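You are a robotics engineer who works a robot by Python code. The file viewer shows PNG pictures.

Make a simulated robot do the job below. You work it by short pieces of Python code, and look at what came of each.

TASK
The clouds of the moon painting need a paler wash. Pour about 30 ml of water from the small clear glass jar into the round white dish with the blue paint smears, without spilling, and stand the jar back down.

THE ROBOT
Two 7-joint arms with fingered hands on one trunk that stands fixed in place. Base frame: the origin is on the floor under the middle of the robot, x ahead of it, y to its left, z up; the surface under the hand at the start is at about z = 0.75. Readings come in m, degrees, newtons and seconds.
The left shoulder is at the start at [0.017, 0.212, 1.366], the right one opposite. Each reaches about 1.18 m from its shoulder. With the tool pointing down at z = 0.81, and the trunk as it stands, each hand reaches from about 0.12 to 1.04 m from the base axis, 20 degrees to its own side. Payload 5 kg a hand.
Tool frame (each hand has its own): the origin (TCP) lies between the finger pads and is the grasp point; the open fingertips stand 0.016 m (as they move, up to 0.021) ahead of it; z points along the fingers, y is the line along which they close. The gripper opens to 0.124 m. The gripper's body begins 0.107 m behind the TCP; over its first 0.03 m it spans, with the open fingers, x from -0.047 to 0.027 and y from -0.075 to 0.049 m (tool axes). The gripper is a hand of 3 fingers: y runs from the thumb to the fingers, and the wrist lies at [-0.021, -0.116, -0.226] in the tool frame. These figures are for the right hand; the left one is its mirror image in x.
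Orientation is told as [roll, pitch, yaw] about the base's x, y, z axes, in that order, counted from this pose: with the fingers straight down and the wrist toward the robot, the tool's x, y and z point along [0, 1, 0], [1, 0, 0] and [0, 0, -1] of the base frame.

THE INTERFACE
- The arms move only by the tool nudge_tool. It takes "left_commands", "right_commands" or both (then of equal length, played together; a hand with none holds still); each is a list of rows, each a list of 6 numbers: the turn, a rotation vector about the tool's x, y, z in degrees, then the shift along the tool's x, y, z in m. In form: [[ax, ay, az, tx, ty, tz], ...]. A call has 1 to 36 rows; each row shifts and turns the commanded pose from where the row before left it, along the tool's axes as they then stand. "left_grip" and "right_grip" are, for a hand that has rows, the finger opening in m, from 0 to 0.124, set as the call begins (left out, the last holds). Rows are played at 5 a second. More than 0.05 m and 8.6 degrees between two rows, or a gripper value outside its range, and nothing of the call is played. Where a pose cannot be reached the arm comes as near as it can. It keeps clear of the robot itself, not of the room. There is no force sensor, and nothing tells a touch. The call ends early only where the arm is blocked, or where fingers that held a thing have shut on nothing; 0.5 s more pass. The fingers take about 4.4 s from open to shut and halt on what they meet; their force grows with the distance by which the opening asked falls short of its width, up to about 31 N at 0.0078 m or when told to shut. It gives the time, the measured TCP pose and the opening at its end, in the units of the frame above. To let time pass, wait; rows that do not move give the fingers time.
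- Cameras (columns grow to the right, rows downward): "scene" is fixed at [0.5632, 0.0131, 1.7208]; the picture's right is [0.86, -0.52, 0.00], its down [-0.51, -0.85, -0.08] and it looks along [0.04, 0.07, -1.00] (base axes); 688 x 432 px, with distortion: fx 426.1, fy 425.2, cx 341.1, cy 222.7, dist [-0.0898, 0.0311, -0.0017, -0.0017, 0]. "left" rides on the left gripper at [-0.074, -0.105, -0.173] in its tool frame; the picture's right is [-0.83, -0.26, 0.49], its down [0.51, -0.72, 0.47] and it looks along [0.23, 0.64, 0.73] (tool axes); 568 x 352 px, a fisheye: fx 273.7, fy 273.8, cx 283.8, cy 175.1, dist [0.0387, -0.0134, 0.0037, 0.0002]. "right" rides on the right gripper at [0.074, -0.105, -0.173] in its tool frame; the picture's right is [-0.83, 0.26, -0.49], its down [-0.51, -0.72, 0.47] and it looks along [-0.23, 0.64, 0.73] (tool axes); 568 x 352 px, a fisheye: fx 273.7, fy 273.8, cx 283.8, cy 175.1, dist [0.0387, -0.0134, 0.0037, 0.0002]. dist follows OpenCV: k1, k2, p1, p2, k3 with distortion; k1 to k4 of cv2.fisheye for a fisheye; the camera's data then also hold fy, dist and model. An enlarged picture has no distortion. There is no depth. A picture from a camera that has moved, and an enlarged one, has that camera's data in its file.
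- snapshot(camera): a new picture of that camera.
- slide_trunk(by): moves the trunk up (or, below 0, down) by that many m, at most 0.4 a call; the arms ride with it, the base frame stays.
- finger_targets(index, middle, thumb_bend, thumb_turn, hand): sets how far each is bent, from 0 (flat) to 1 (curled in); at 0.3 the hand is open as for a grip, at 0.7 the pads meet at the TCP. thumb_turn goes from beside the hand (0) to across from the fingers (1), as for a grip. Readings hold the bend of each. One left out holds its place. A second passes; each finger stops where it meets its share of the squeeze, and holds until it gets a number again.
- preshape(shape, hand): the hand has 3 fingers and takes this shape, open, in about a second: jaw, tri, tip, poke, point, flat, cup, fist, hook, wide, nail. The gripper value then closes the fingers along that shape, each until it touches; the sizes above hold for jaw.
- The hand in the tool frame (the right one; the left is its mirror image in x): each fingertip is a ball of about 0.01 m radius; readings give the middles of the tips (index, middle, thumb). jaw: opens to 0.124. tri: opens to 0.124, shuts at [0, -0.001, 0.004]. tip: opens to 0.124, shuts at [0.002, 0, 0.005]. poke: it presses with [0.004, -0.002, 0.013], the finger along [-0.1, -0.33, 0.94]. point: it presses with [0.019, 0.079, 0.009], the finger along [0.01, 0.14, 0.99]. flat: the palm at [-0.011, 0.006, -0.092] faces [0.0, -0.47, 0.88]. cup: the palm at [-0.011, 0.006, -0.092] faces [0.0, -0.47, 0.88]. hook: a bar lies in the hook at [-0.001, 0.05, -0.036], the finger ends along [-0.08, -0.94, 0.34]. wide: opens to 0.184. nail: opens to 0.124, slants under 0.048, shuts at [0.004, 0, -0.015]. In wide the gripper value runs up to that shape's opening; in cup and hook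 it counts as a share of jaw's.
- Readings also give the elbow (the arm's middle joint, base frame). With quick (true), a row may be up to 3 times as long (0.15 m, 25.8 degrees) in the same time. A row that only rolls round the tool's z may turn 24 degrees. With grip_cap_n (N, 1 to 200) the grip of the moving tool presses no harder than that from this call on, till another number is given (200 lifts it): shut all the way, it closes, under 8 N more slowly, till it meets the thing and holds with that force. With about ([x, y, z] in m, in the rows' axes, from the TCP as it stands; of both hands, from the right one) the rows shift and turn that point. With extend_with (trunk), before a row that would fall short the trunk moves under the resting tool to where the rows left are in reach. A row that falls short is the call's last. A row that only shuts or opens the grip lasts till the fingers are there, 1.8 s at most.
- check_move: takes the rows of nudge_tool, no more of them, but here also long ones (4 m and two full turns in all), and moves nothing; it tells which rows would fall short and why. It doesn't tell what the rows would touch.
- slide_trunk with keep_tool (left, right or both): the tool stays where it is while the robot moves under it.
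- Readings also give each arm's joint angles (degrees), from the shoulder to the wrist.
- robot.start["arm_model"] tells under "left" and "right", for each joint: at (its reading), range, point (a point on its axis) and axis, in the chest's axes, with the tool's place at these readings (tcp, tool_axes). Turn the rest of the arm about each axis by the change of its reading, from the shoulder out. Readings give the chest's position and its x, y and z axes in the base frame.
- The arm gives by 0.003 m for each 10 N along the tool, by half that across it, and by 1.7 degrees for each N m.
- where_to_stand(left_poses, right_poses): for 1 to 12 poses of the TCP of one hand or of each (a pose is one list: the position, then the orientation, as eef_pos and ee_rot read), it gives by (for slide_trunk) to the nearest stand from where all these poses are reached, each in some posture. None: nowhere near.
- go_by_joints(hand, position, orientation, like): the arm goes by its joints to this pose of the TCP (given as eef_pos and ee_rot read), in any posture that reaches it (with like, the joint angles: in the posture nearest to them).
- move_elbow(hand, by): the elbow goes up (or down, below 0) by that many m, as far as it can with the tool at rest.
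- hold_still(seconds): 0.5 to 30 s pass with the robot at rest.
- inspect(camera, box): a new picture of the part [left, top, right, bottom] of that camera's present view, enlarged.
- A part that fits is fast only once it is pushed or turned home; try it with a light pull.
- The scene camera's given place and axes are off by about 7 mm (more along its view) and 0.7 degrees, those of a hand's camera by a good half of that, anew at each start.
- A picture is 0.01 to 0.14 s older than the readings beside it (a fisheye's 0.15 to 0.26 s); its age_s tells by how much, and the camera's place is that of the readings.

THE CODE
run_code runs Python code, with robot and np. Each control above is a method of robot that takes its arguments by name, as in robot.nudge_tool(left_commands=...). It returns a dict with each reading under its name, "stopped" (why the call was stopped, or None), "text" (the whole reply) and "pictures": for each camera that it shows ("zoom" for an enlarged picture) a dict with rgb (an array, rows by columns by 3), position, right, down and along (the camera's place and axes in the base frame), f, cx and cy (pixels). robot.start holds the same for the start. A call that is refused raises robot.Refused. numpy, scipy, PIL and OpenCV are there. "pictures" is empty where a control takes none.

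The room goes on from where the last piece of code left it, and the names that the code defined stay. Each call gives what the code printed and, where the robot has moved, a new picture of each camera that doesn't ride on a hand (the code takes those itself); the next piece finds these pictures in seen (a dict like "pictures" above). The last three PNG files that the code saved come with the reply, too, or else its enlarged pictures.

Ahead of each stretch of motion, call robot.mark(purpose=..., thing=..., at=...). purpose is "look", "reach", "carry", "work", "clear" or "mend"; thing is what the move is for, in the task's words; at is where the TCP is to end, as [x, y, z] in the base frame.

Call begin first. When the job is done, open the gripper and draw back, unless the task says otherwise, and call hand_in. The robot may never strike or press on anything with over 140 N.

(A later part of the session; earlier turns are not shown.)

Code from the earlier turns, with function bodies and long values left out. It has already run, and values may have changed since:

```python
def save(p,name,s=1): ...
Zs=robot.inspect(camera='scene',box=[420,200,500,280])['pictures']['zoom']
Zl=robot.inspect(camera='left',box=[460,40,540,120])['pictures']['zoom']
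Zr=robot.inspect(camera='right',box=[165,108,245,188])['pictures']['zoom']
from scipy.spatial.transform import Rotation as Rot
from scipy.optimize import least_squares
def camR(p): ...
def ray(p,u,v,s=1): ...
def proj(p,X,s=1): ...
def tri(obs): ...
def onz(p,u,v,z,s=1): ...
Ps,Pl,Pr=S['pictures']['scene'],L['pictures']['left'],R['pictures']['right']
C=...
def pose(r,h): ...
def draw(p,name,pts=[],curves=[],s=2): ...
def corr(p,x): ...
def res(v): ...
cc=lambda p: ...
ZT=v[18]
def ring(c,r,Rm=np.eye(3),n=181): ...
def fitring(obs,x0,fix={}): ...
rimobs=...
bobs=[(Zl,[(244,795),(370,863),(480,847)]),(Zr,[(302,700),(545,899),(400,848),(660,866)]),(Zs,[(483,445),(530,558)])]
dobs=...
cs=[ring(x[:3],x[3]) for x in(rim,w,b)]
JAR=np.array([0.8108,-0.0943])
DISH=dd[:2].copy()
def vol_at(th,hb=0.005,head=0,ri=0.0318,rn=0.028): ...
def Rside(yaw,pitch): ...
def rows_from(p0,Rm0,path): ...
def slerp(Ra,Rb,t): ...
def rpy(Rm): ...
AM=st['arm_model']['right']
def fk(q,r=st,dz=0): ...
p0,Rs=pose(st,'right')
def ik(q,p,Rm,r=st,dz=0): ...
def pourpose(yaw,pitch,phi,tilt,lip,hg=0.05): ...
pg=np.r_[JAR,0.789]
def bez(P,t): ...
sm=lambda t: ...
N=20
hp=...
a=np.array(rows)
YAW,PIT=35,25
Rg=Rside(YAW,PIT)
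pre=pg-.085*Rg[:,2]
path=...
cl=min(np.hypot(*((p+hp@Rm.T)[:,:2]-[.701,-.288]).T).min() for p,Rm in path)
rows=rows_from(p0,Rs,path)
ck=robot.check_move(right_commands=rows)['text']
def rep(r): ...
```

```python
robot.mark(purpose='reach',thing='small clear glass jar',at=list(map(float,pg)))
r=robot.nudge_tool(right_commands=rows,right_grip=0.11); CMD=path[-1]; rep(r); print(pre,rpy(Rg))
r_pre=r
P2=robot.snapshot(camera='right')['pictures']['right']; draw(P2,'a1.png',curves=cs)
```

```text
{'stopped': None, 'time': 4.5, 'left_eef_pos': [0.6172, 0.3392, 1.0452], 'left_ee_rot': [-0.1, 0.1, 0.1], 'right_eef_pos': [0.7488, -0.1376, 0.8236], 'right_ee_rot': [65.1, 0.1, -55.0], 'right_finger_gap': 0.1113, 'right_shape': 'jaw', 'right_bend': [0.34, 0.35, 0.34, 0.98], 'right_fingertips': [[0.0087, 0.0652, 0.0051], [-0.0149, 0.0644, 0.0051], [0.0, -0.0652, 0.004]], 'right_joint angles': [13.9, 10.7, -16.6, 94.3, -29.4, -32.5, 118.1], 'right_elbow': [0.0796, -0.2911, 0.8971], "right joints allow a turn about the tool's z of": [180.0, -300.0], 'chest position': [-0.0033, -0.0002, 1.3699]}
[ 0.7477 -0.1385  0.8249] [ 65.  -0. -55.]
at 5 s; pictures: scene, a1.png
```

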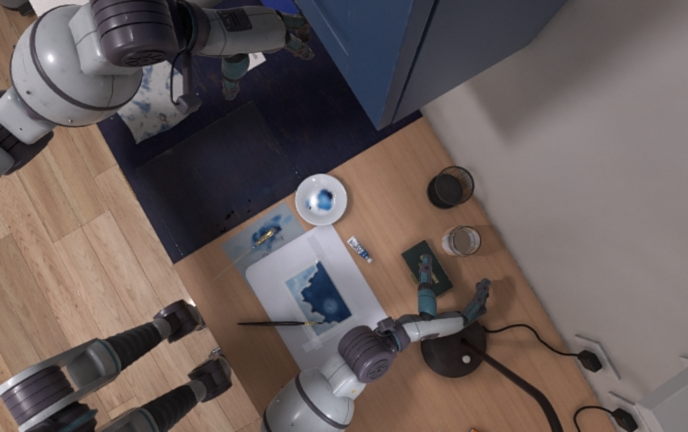

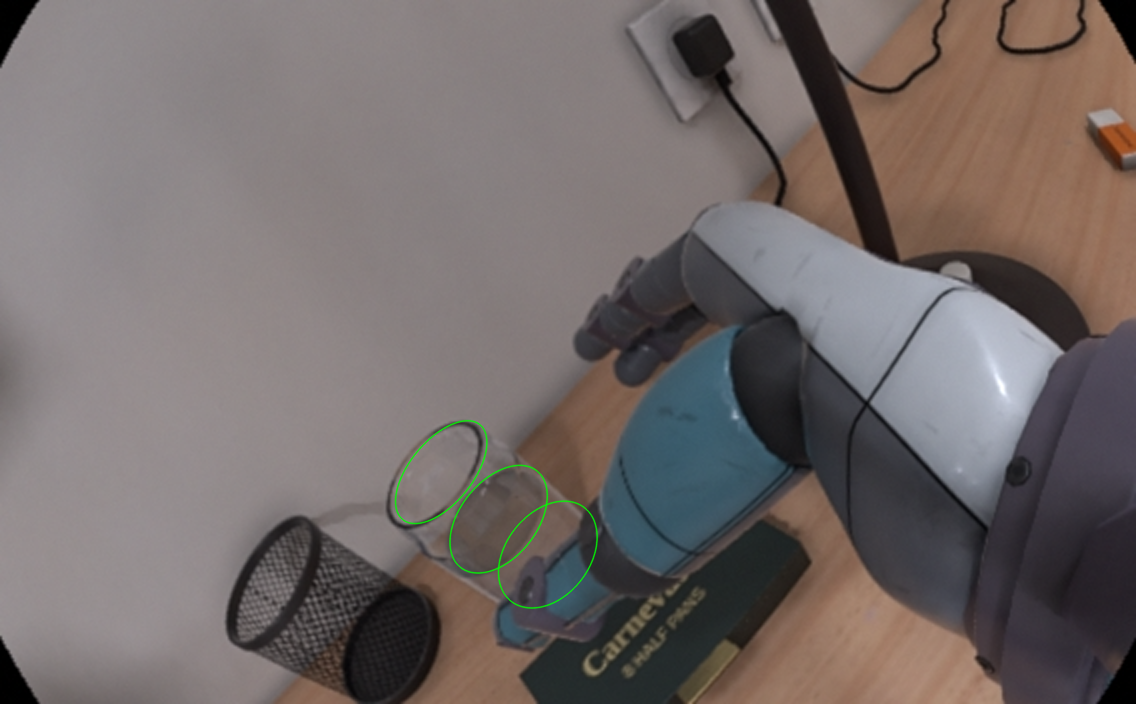

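```python
Z2=robot.inspect(camera='right',box=[180,195,310,325])['pictures']['zoom']
Z2b=robot.inspect(camera='right',box=[250,230,420,352])['pictures']['zoom']
Z2l=robot.inspect(camera='left',box=[478,50,522,110])['pictures']['zoom']
save(Z2,'a1.png',2);save(Z2b,'a2.png',2);save(Z2l,'a3.png',2)
for z in(Z2,Z2b,Z2l): print({k:v for k,v in z.items() if k!='rgb'})
```

```text
{'position': array([ 0.5844, -0.1252,  0.9637]), 'right': array([-0.5016, -0.6713, -0.5456]), 'down': array([-0.2384,  0.7136, -0.6587]), 'along': array([ 0.8316, -0.2002, -0.518 ]), 'f': 1013.2, 'cx': 452.6, 'cy': -74.2, 'age_s': 0.22}
{'position': array([ 0.5844, -0.1252,  0.9637]), 'right': array([-0.5016, -0.6713, -0.5456]), 'down': array([-0.2384,  0.7136, -0.6587]), 'along': array([ 0.8316, -0.2002, -0.518 ]), 'f': 737.7, 'cx': 104.8, 'cy': -91.9, 'age_s': 0.22}
{'position': array([0.5137, 0.2676, 1.221 ]), 'right': array([-0.2621, -0.8304, -0.4916]), 'down': array([-0.7222,  0.5066, -0.4709]), 'along': array([ 0.6401,  0.2316, -0.7326]), 'f': 1424.0, 'cx': -1221.8, 'cy': 958.1, 'age_s': 0.182}
at 5 s; pictures: a1.png, a2.png, a3.png
```

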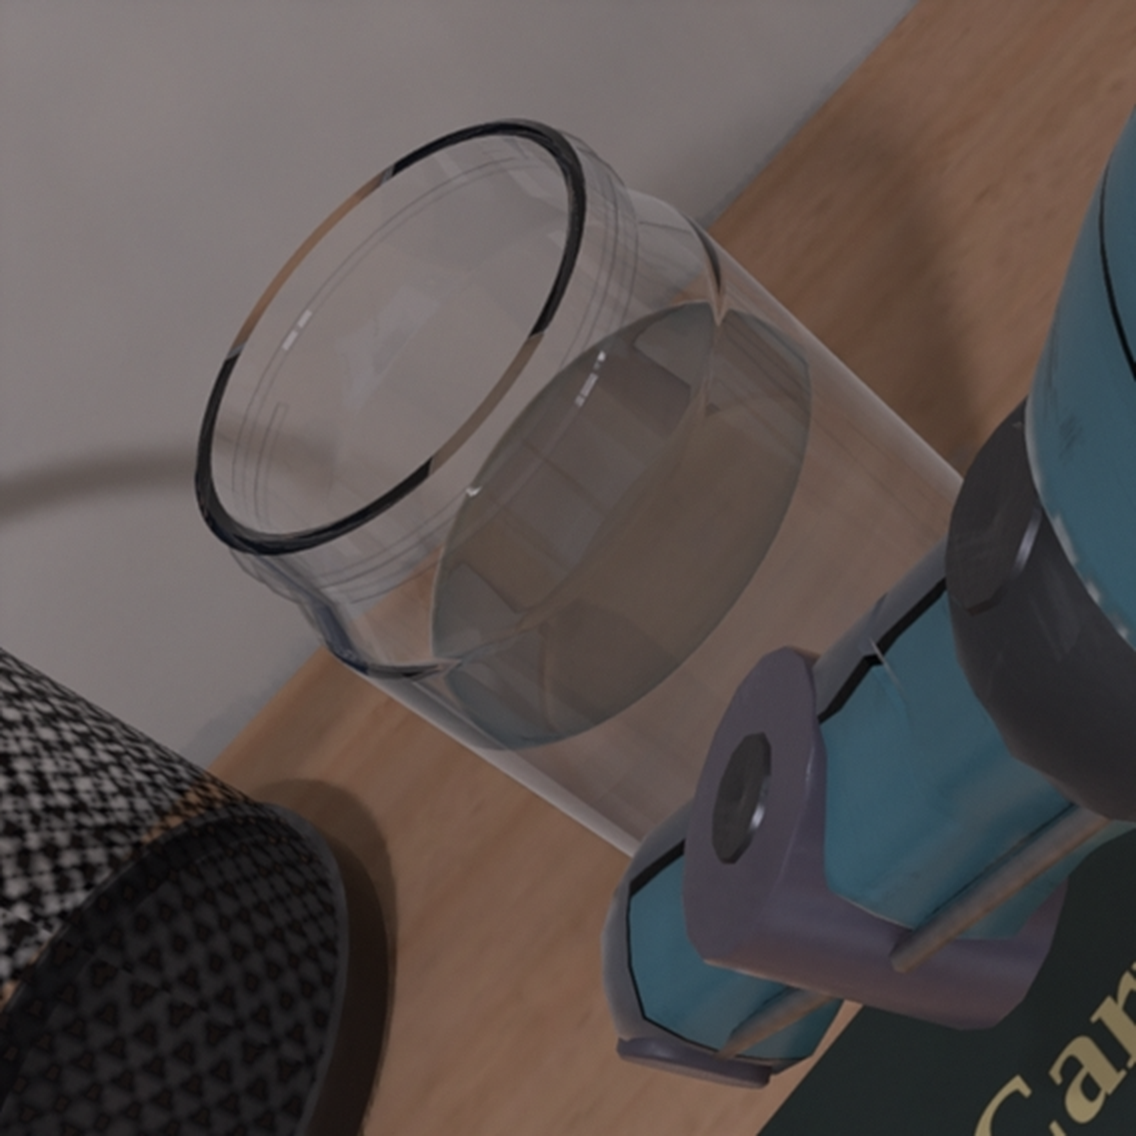

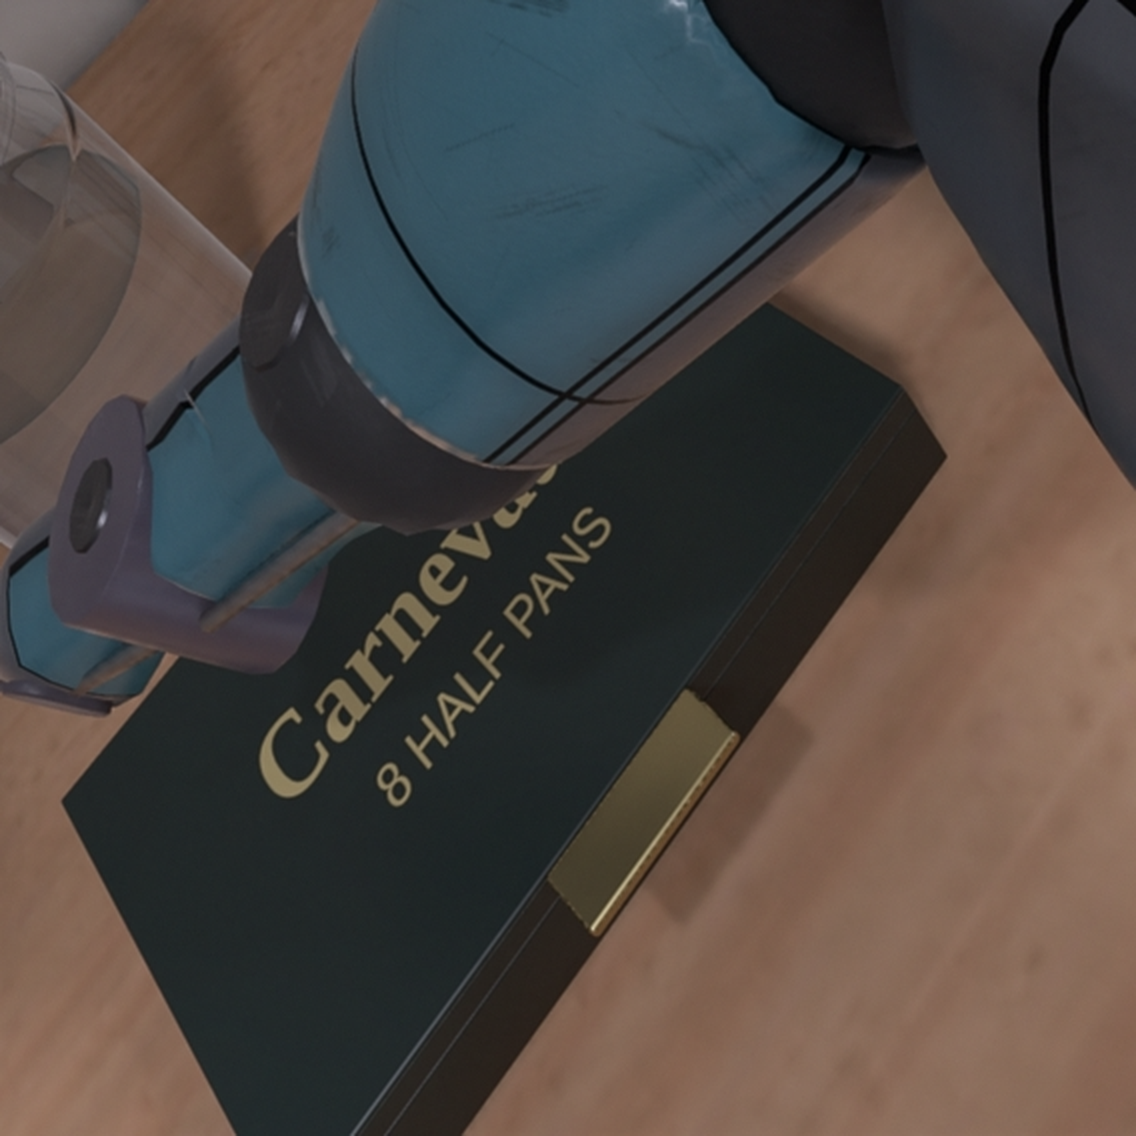

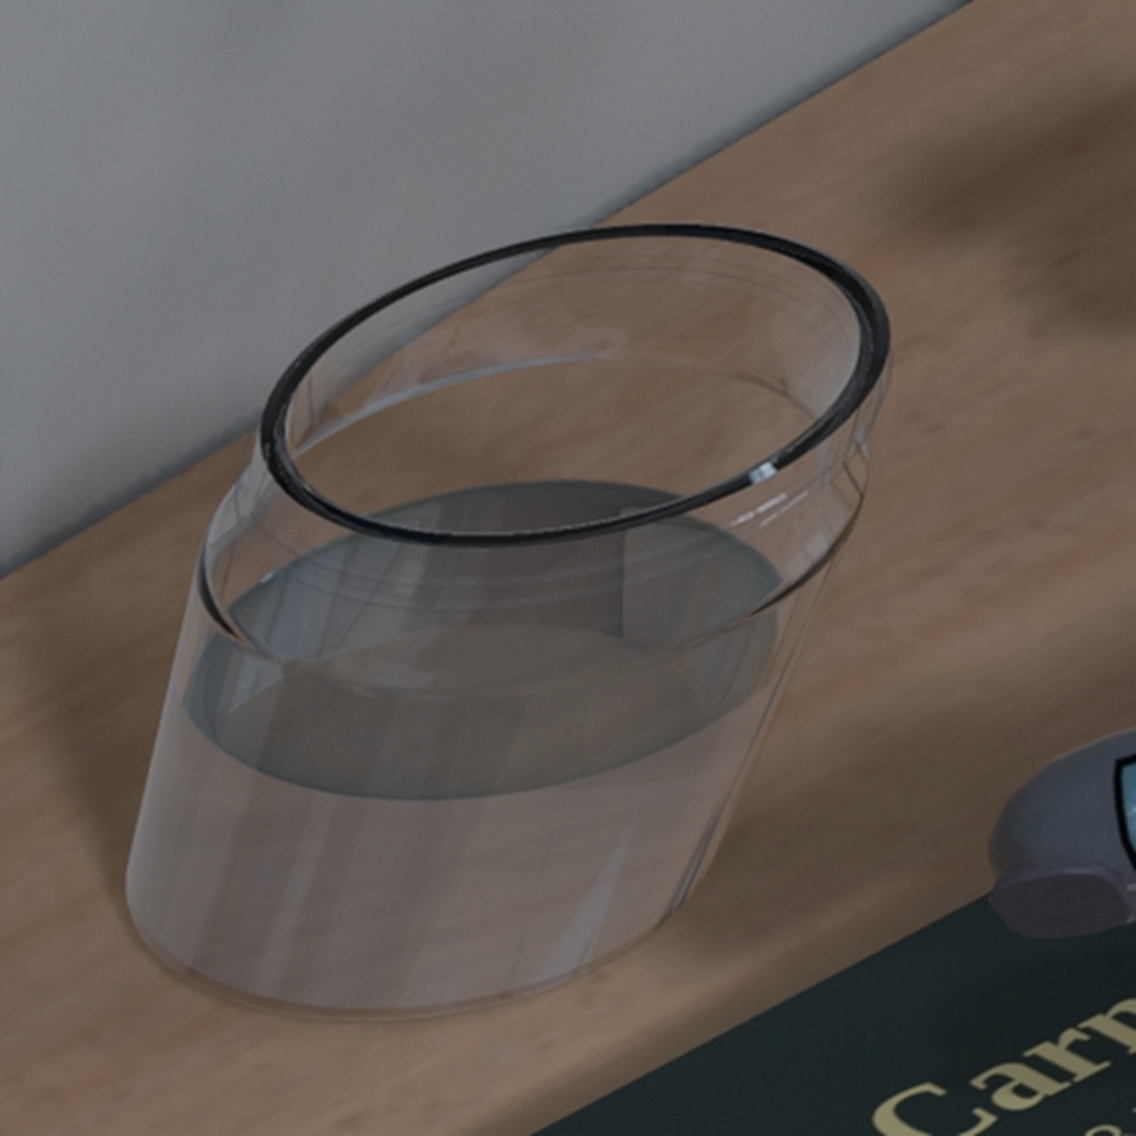

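```python
for p in(P2,Z2,Z2b): p['cam']='r'
Z2l['cam']='l'
def corr(p,x):
    q=dict(p); Rc=camR(p); Rm=Rc@Rot.from_rotvec(x[3:]).as_matrix()
    q['position']=np.array(p['position'])+Rc@x[:3]; q['right'],q['down'],q['along']=Rm.T; return q
C['box1'].append((Z2b,62,801,2)); C['box4'].append((Z2b,901,385,2))
C['box4']=[C['box4'][1],C['box4'][3]]
C['clasp']=[(Z2b,596,935,2),(Zl,970,987,2),(Zs,141,793,2)]
C['eight']=[(Z2b,394,784,2),(Zl,793,929,2),(Zs,216,692,2),(Zr,185,1126,2)]
C['rimc'].append((Z2,391,336,2)); C['cuptop'].append((P2,274,582,2))
names=list(C); X0=np.array([tri(C[k])[0] for k in names])
sol=least_squares(res,np.r_[np.zeros(18),.74,.743,X0.ravel()],loss='soft_l1',x_scale=0.01)
v=sol.x; CX={'s':v[0:6],'l':v[6:12],'r':v[12:18]}; ZT=v[18]
print('table',v[18],np.sqrt(np.linalg.inv(sol.jac.T@sol.jac)[18,18]),'board',v[19],'cost',sol.cost)
for k in CX: print(k,CX[k][:3],np.degrees(CX[k][3:]))
PTS=dict(zip(names,v[20:].reshape(-1,3))); print(PTS['box1'],PTS['eight'])
rimobs+=[(Z2,[(203,480),(578,200),(510,127),(275,546),(390,171),(233,353),(537,334),(430,468)])]
rim,e=fitring(rimobs,[.81,-.095,.83,.03]);print('rim',rim,e)
wobs=[(Zl,[(490,561),(400,740)]),(Zr,[(530,411),(630,753)]),(Zs,[(850,440)]),(Z2,[(700,648),(780,520),(600,724),(520,412),(600,342),(460,505)])]
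w,e=fitring(wobs,[.81,-.095,.79,.03],{0:rim[0],1:rim[1]});print('water',w,e)
b,e=fitring(bobs,[.81,-.095,.74,.03]);print('base',b,e)
dd,e=fitring(dobs,[.59,.15,.76,.06]);print('dish',dd,e)
# outer profile from silhouette
for uv in[(960,474),(850,372),(725,252),(690,218),(660,198),(628,187),(600,157),(630,857),(500,768),(365,677),(330,650),(300,610),(240,565)]:
    o,d=ray(cc(Z2),*uv,2); t=((rim[:2]-o[:2])@d[:2])/(d[:2]@d[:2]); X=o+t*d; print(uv,round(np.hypot(*(X[:2]-rim[:2])),4),round(X[2]-rim[2],4))
cs=[ring(x[:3],x[3]) for x in(rim,w,b)]
draw(cc(Z2),'a1.png',curves=cs);draw(cc(Z2l),'a2.png',curves=cs)
```

```text
table 0.7431989167008444 0.0038560582763491756 board 0.7456291786258921 cost 26.181333421350864
s [ 0.     -0.0011  0.0075] [0.358  0.0403 0.1191]
l [ 0.0011  0.     -0.0004] [ 0.0777  0.0298 -0.0068]
r [-0.0018  0.001  -0.0001] [ 0.381  -0.026  -0.1327]
[ 0.7458 -0.0489  0.7644] [ 0.7054 -0.088   0.7653]
rim [ 0.8066 -0.0911  0.8351  0.0289] 0.3572794768455859
water [ 0.8066 -0.0911  0.7909  0.0312] 0.5475049586863455
base [ 0.808  -0.0915  0.7464  0.0334] 0.42416894636370683
dish [0.5938 0.1494 0.7611 0.0589] 0.19609196017819858
(960, 474) 0.0335 -0.0875
(850, 372) 0.0332 -0.0591
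(725, 252) 0.0333 -0.0296
(690, 218) 0.0334 -0.0218
(660, 198) 0.0326 -0.0164
(628, 187) 0.0309 -0.0119
(600, 157) 0.0312 -0.0058
(630, 857) 0.0338 -0.0781
(500, 768) 0.0336 -0.0512
(365, 677) 0.0335 -0.0261
(330, 650) 0.0332 -0.0198
(300, 610) 0.0314 -0.0133
(240, 565) 0.0311 -0.0031
at 5 s; pictures: a1.png, a2.png
```

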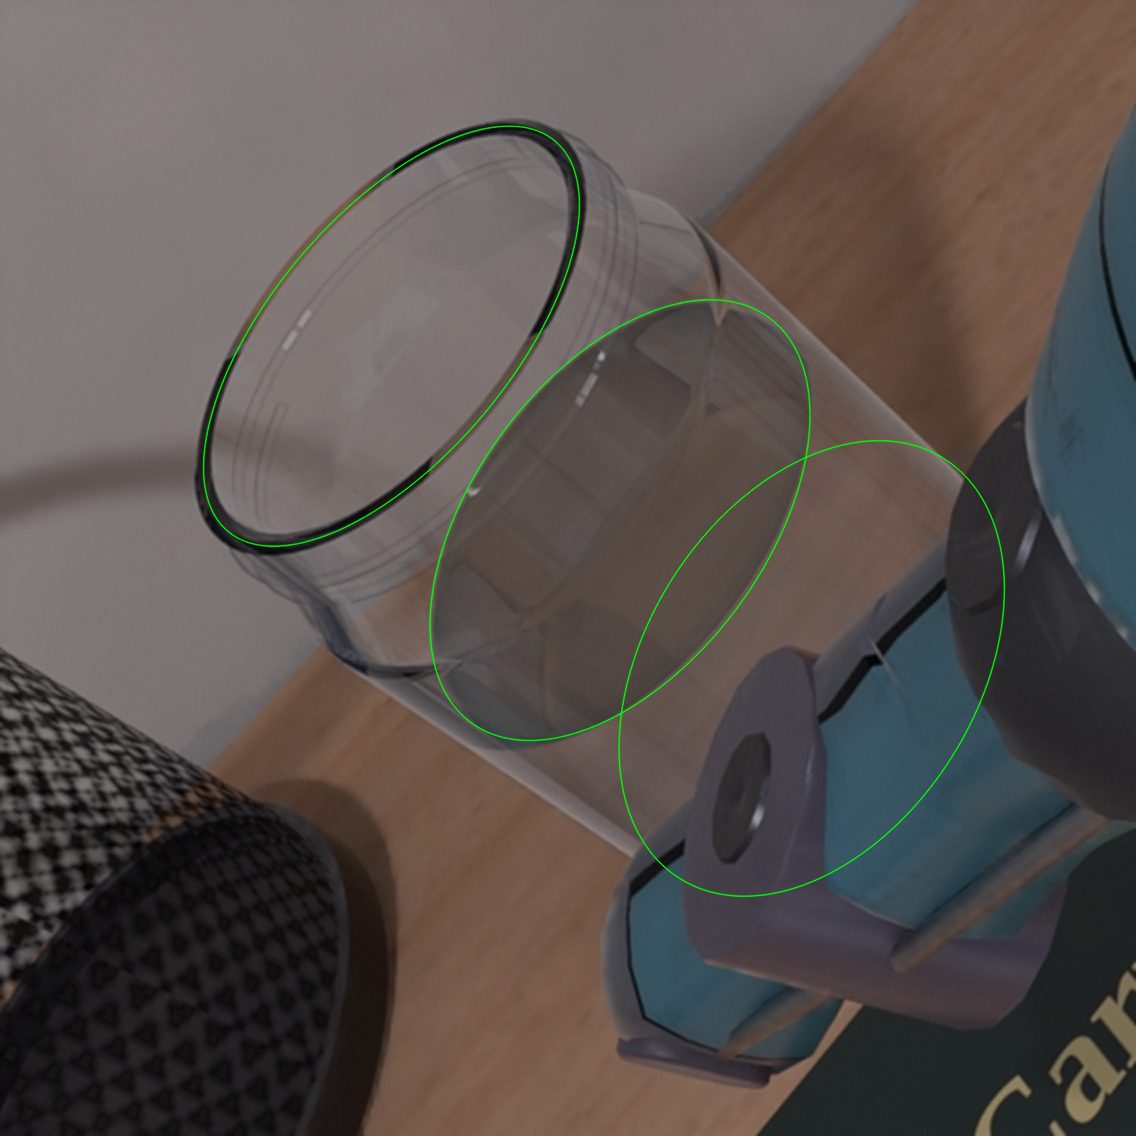

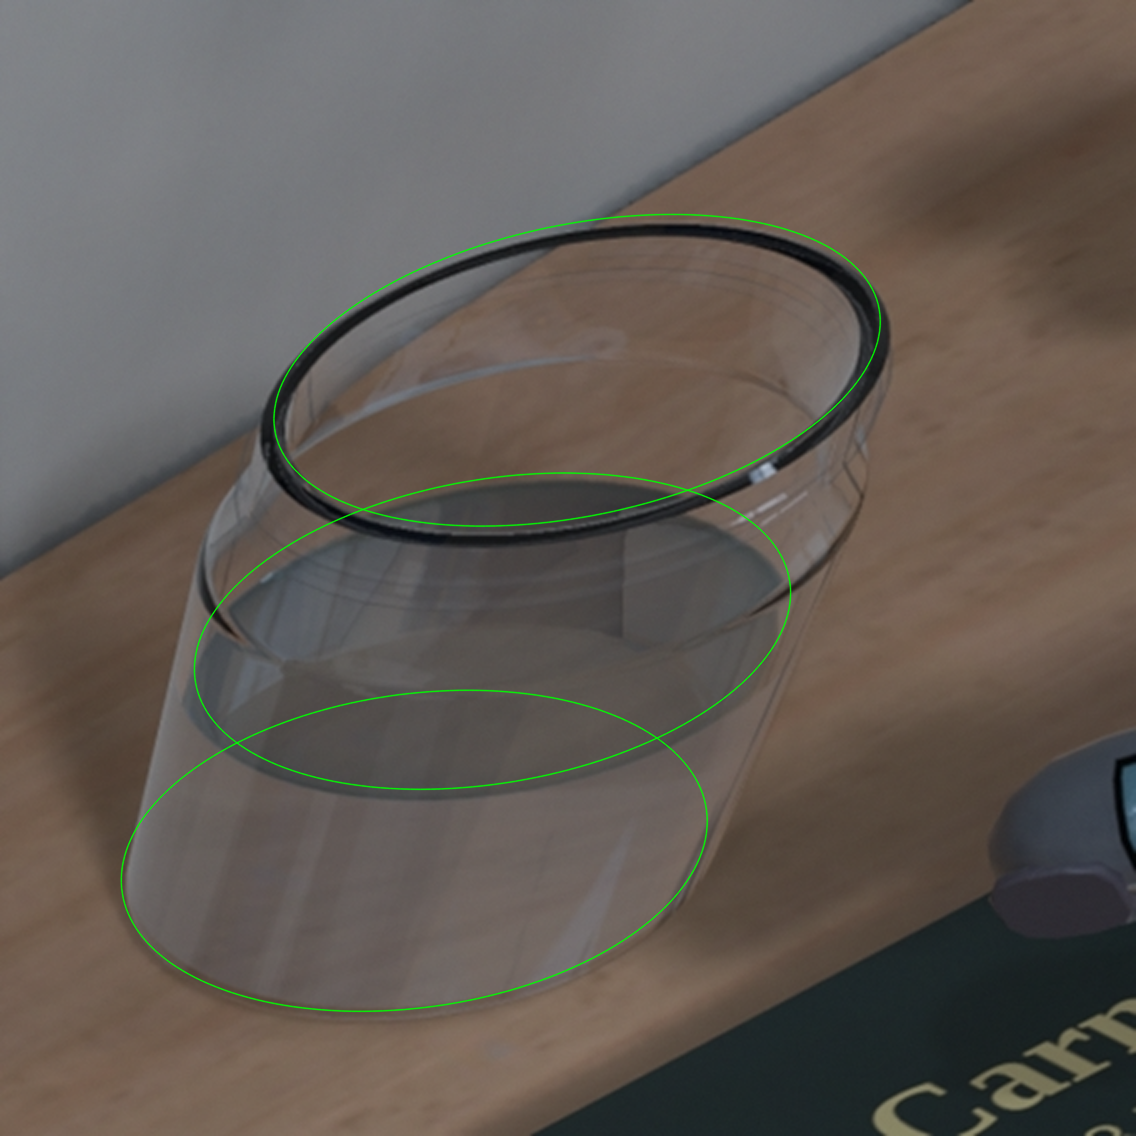

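```python
JAR=np.array([0.807,-0.0912]); DISH=dd[:2].copy(); HJ=0.092
pg=np.r_[JAR+[-.0005,-.0005],0.795]
def go(path,**k):
    global CMD,r
    rows=rows_from(*CMD,path); r=robot.nudge_tool(right_commands=rows,**k); CMD=path[-1]; rep(r); print('cmd',CMD[0],rpy(CMD[1])); return r
pa=CMD[0]
go([(pa+(pg-pa)*sm(t),Rg) for t in np.linspace(0,1,9)[1:]])
G1=robot.inspect(camera='scene',box=[410,195,510,295])['pictures']['zoom'];G1['cam']='s'
G2=robot.inspect(camera='left',box=[470,35,550,115])['pictures']['zoom'];G2['cam']='l'
G3=robot.inspect(camera='right',box=[160,130,360,330])['pictures']['zoom'];G3['cam']='r'
def rtips(r):
    p,Rm=pose(r,'right'); return [p+Rm@np.array(t) for t in r['right_fingertips']]
for g,n in((G1,'a1'),(G2,'a2'),(G3,'a3')): draw(cc(g),n+'.png',rtips(r),cs[:1])
```

```text
{'stopped': None, 'time': 6.4, 'left_eef_pos': [0.6174, 0.3402, 1.0457], 'left_ee_rot': [-0.1, 0.0, 0.1], 'right_eef_pos': [0.8067, -0.0925, 0.7932], 'right_ee_rot': [65.1, 0.0, -54.9], 'right_finger_gap': 0.1113, 'right_shape': 'jaw', 'right_bend': [0.34, 0.35, 0.34, 0.98], 'right_fingertips': [[0.0087, 0.0652, 0.0051], [-0.0149, 0.0644, 0.0051], [0.0, -0.0652, 0.004]], 'right_joint angles': [23.2, 10.0, -24.8, 81.2, -38.8, -32.4, 132.6], 'right_elbow': [0.1534, -0.2772, 0.9102], "right joints allow a turn about the tool's z of": [220.0, -20.0], 'chest position': [-0.0027, -0.0003, 1.3695]}
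cmd [ 0.8065 -0.0917  0.795 ] [ 65.  -0. -55.]
at 6 s; pictures: scene, a1.png, a2.png, a3.png
```

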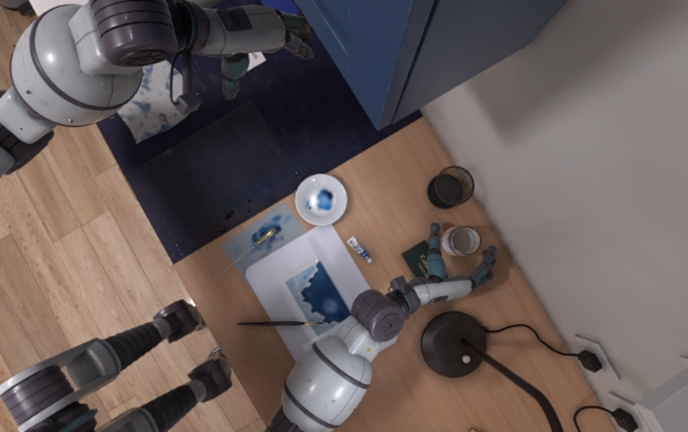

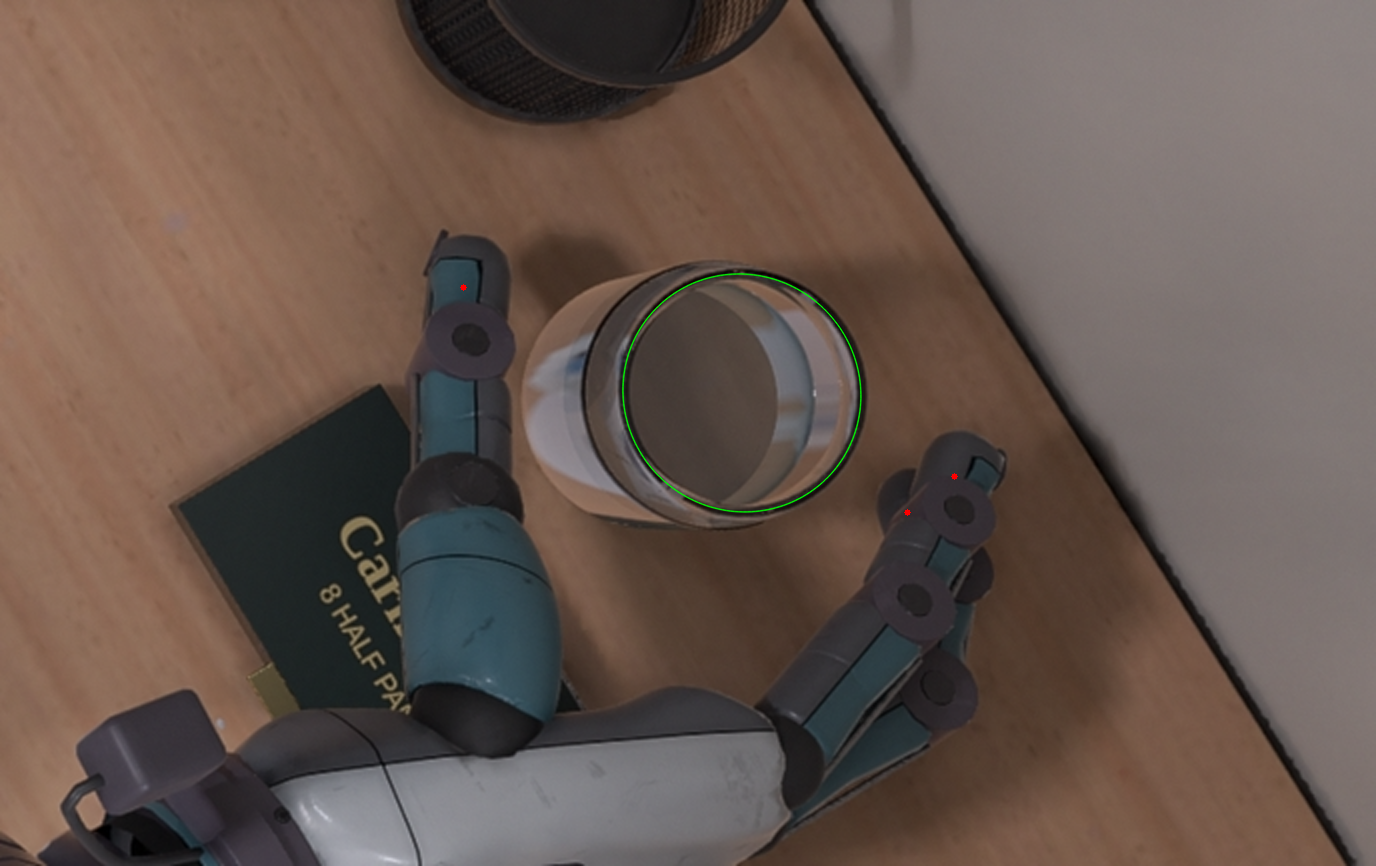

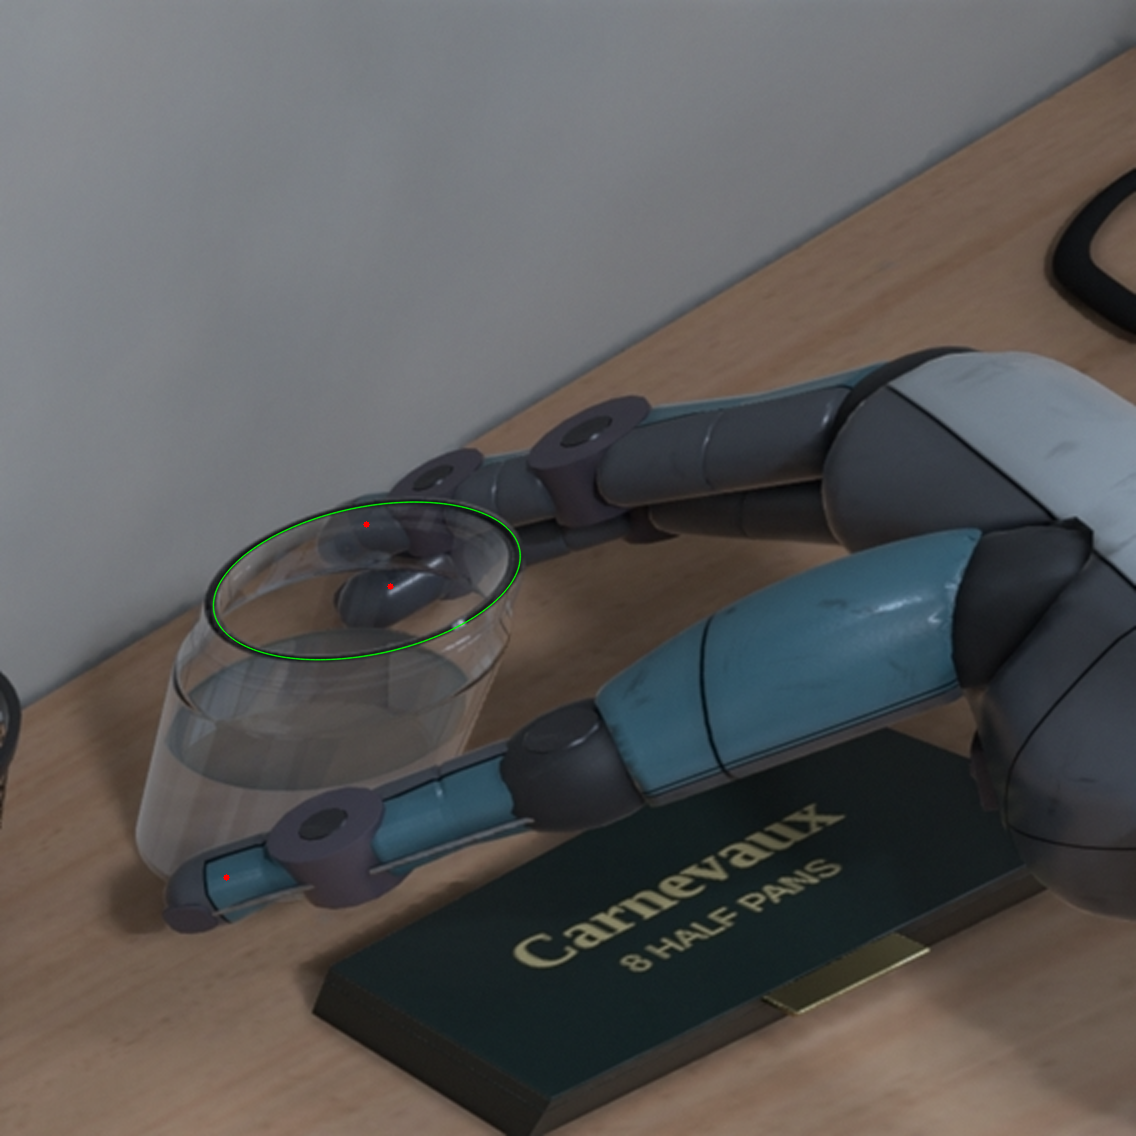

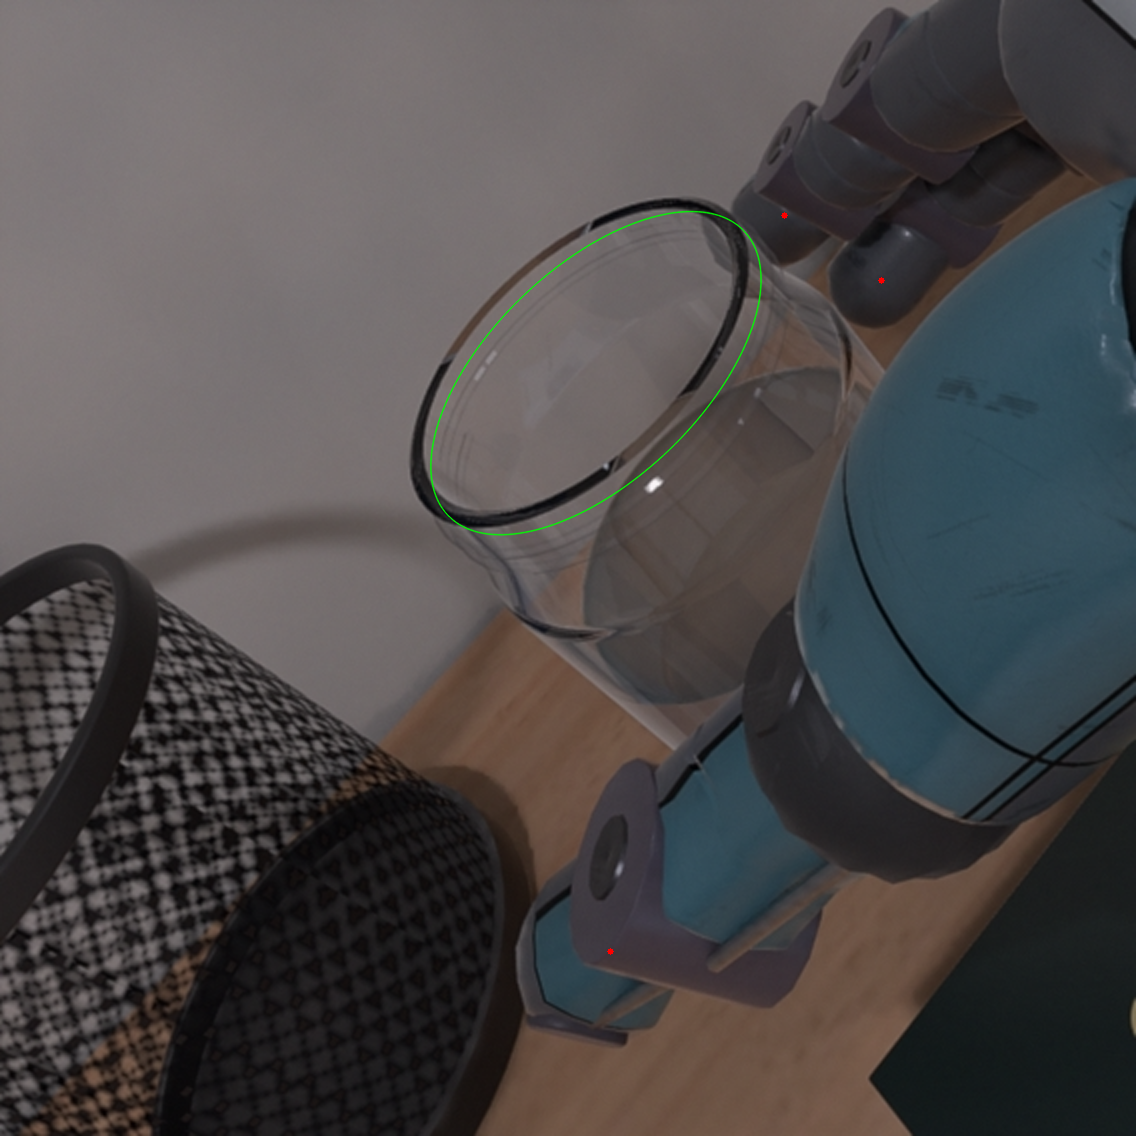

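```python
r_open=r
go([CMD],right_grip=0.0,grip_cap_n=22)
G4=robot.inspect(camera='scene',box=[410,195,510,295])['pictures']['zoom'];G4['cam']='s'
G5=robot.inspect(camera='right',box=[160,130,360,330])['pictures']['zoom'];G5['cam']='r'
for g,n in((G4,'a1'),(G5,'a2')): draw(cc(g),n+'.png',rtips(r),cs[:1])
print(r['text'])
```

```text
{'stopped': None, 'time': 9.4, 'left_eef_pos': [0.6173, 0.3403, 1.0456], 'left_ee_rot': [-0.1, 0.0, 0.1], 'right_eef_pos': [0.8064, -0.0924, 0.7933], 'right_ee_rot': [65.1, 0.0, -55.0], 'right_finger_gap': 0.0571, 'right_shape': 'jaw', 'right_bend': [0.55, 0.53, 0.5, 1.0], 'right_fingertips': [[0.0075, 0.0339, 0.0056], [-0.016, 0.0365, 0.004], [0.0, -0.045, 0.0043]], 'right_joint angles': [23.2, 10.0, -24.8, 81.3, -38.8, -32.6, 132.6], 'right_elbow': [0.1534, -0.2772, 0.9102], "right joints allow a turn about the tool's z of": [220.0, -20.0], 'chest position': [-0.0028, -0.0001, 1.3695]}
cmd [ 0.8065 -0.0917  0.795 ] [ 65.  -0. -55.]
time: 9.4
left_eef_pos: [0.6173, 0.3403, 1.0456]
left_ee_rot: [-0.1, 0.0, 0.1]
left_finger_gap: 0.1236
left_shape: jaw
left_bend: [0.3, 0.3, 0.3, 0.97]
left_fingertips: [[-0.0088, 0.0715, 0.0038], [0.0164, 0.0708, 0.0053], [0.0008, -0.0727, 0.0014]]
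left_joint angles: [28.5, 37.7, -3.8, 121.1, 33.9, -94.4, 21.2]
left_elbow: [0.1694, 0.5012, 1.0156]
right_eef_pos: [0.8064, -0.0924, 0.7933]
right_ee_rot: [65.1, 0.0, -55.0]
right_finger_gap: 0.0571
right_shape: jaw
right_bend: [0.55, 0.53, 0.5, 1.0]
right_fingertips: [[0.0075, 0.0339, 0.0056], [-0.016, 0.0365, 0.004], [0.0, -0.045, 0.0043]]
right_joint angles: [23.2, 10.0, -24.8, 81.3, -38.8, -32.6, 132.6]
right_elbow: [0.1534, -0.2772, 0.9102]
right joints allow a turn about the tool's z of: [220.0, -20.0]
trunk travel left (down, up): [-0.549, 0.015]
chest position: [-0.0028, -0.0001, 1.3695]
chest axes: [[0.9837, 0.0, -0.1799], [0.0, 1.0, -0.0001], [0.1799, 0.0001, 0.9837]]
at 9 s; pictures: scene, a1.png, a2.png
```

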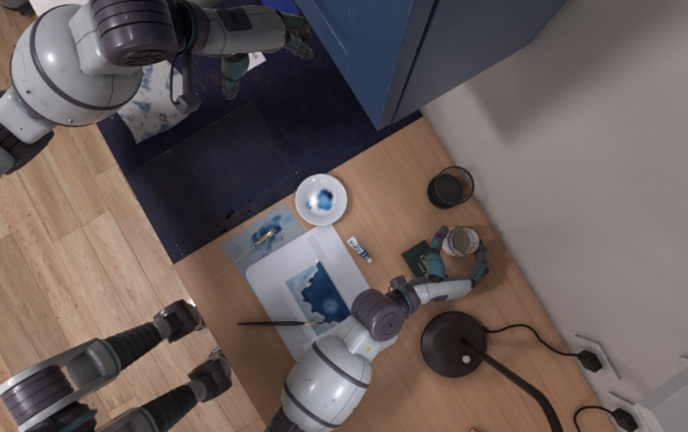

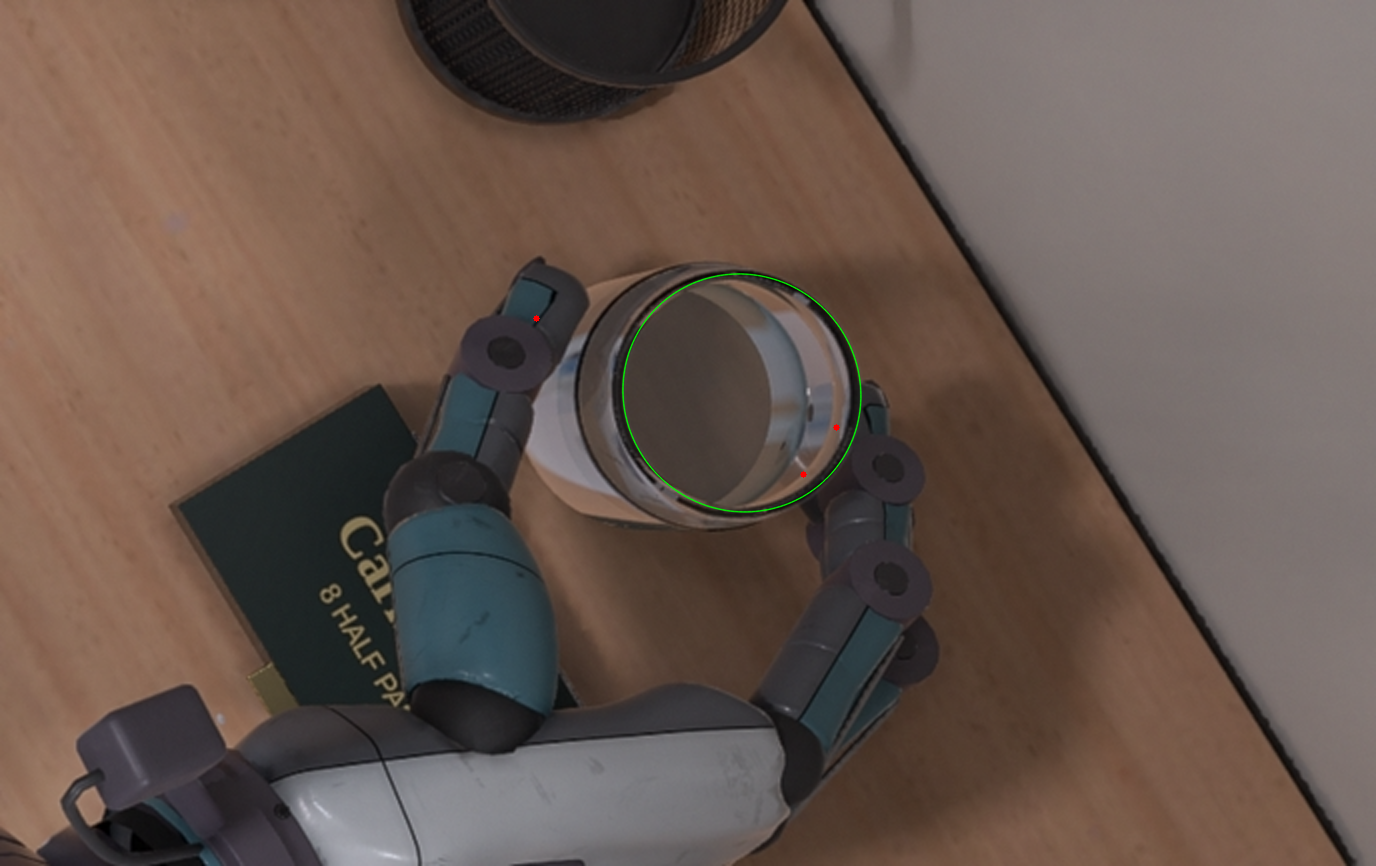

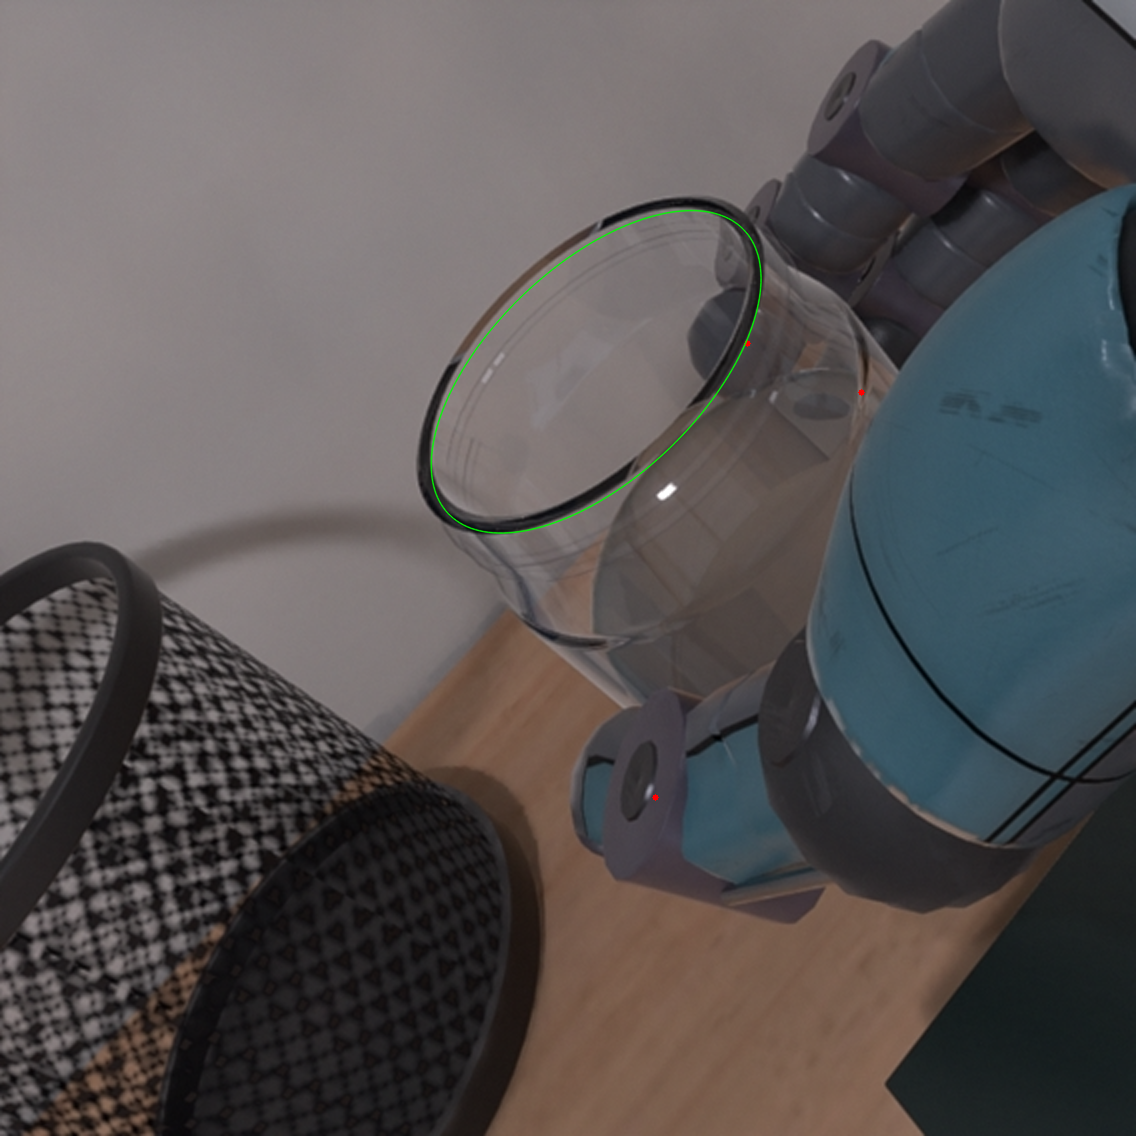

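```python
r_grip=r
pl=pg+[-.004,.004,.05]
robot.mark(purpose='carry',thing='small clear glass jar',at=[float(DISH[0]),float(DISH[1]-.05),0.825])
go([(bez([pg,pg+[0,0,.03],pl],sm(t)),Rg) for t in np.linspace(0,1,7)[1:]])
G6=robot.inspect(camera='left',box=[470,20,550,100])['pictures']['zoom'];G6['cam']='l'
G7=robot.inspect(camera='right',box=[160,130,360,330])['pictures']['zoom'];G7['cam']='r'
G8=robot.inspect(camera='scene',box=[410,195,510,295])['pictures']['zoom'];G8['cam']='s'
r_lift=r
dp=pose(r,'right')[0]-pose(r_grip,'right')[0]
for g,n in((G6,'a1'),(G7,'a2'),(G8,'a3')): draw(cc(g),n+'.png',[],[c+dp for c in cs])
```

```text
{'stopped': None, 'time': 11.1, 'left_eef_pos': [0.6175, 0.3403, 1.0455], 'left_ee_rot': [-0.1, 0.0, 0.1], 'right_eef_pos': [0.8013, -0.089, 0.8431], 'right_ee_rot': [65.1, 0.0, -55.0], 'right_finger_gap': 0.0562, 'right_shape': 'jaw', 'right_bend': [0.55, 0.54, 0.51, 1.0], 'right_fingertips': [[0.0097, 0.0331, 0.0049], [-0.0159, 0.0348, 0.0036], [0.0004, -0.0447, 0.0031]], 'right_joint angles': [24.1, 13.3, -27.9, 88.4, -32.9, -39.2, 129.7], 'right_elbow': [0.1589, -0.3043, 0.9189], "right joints allow a turn about the tool's z of": [170.0, -30.0], 'chest position': [-0.0026, -0.0001, 1.3695]}
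cmd [ 0.8025 -0.0877  0.845 ] [ 65.  -0. -55.]
at 11 s; pictures: scene, a1.png, a2.png, a3.png
```

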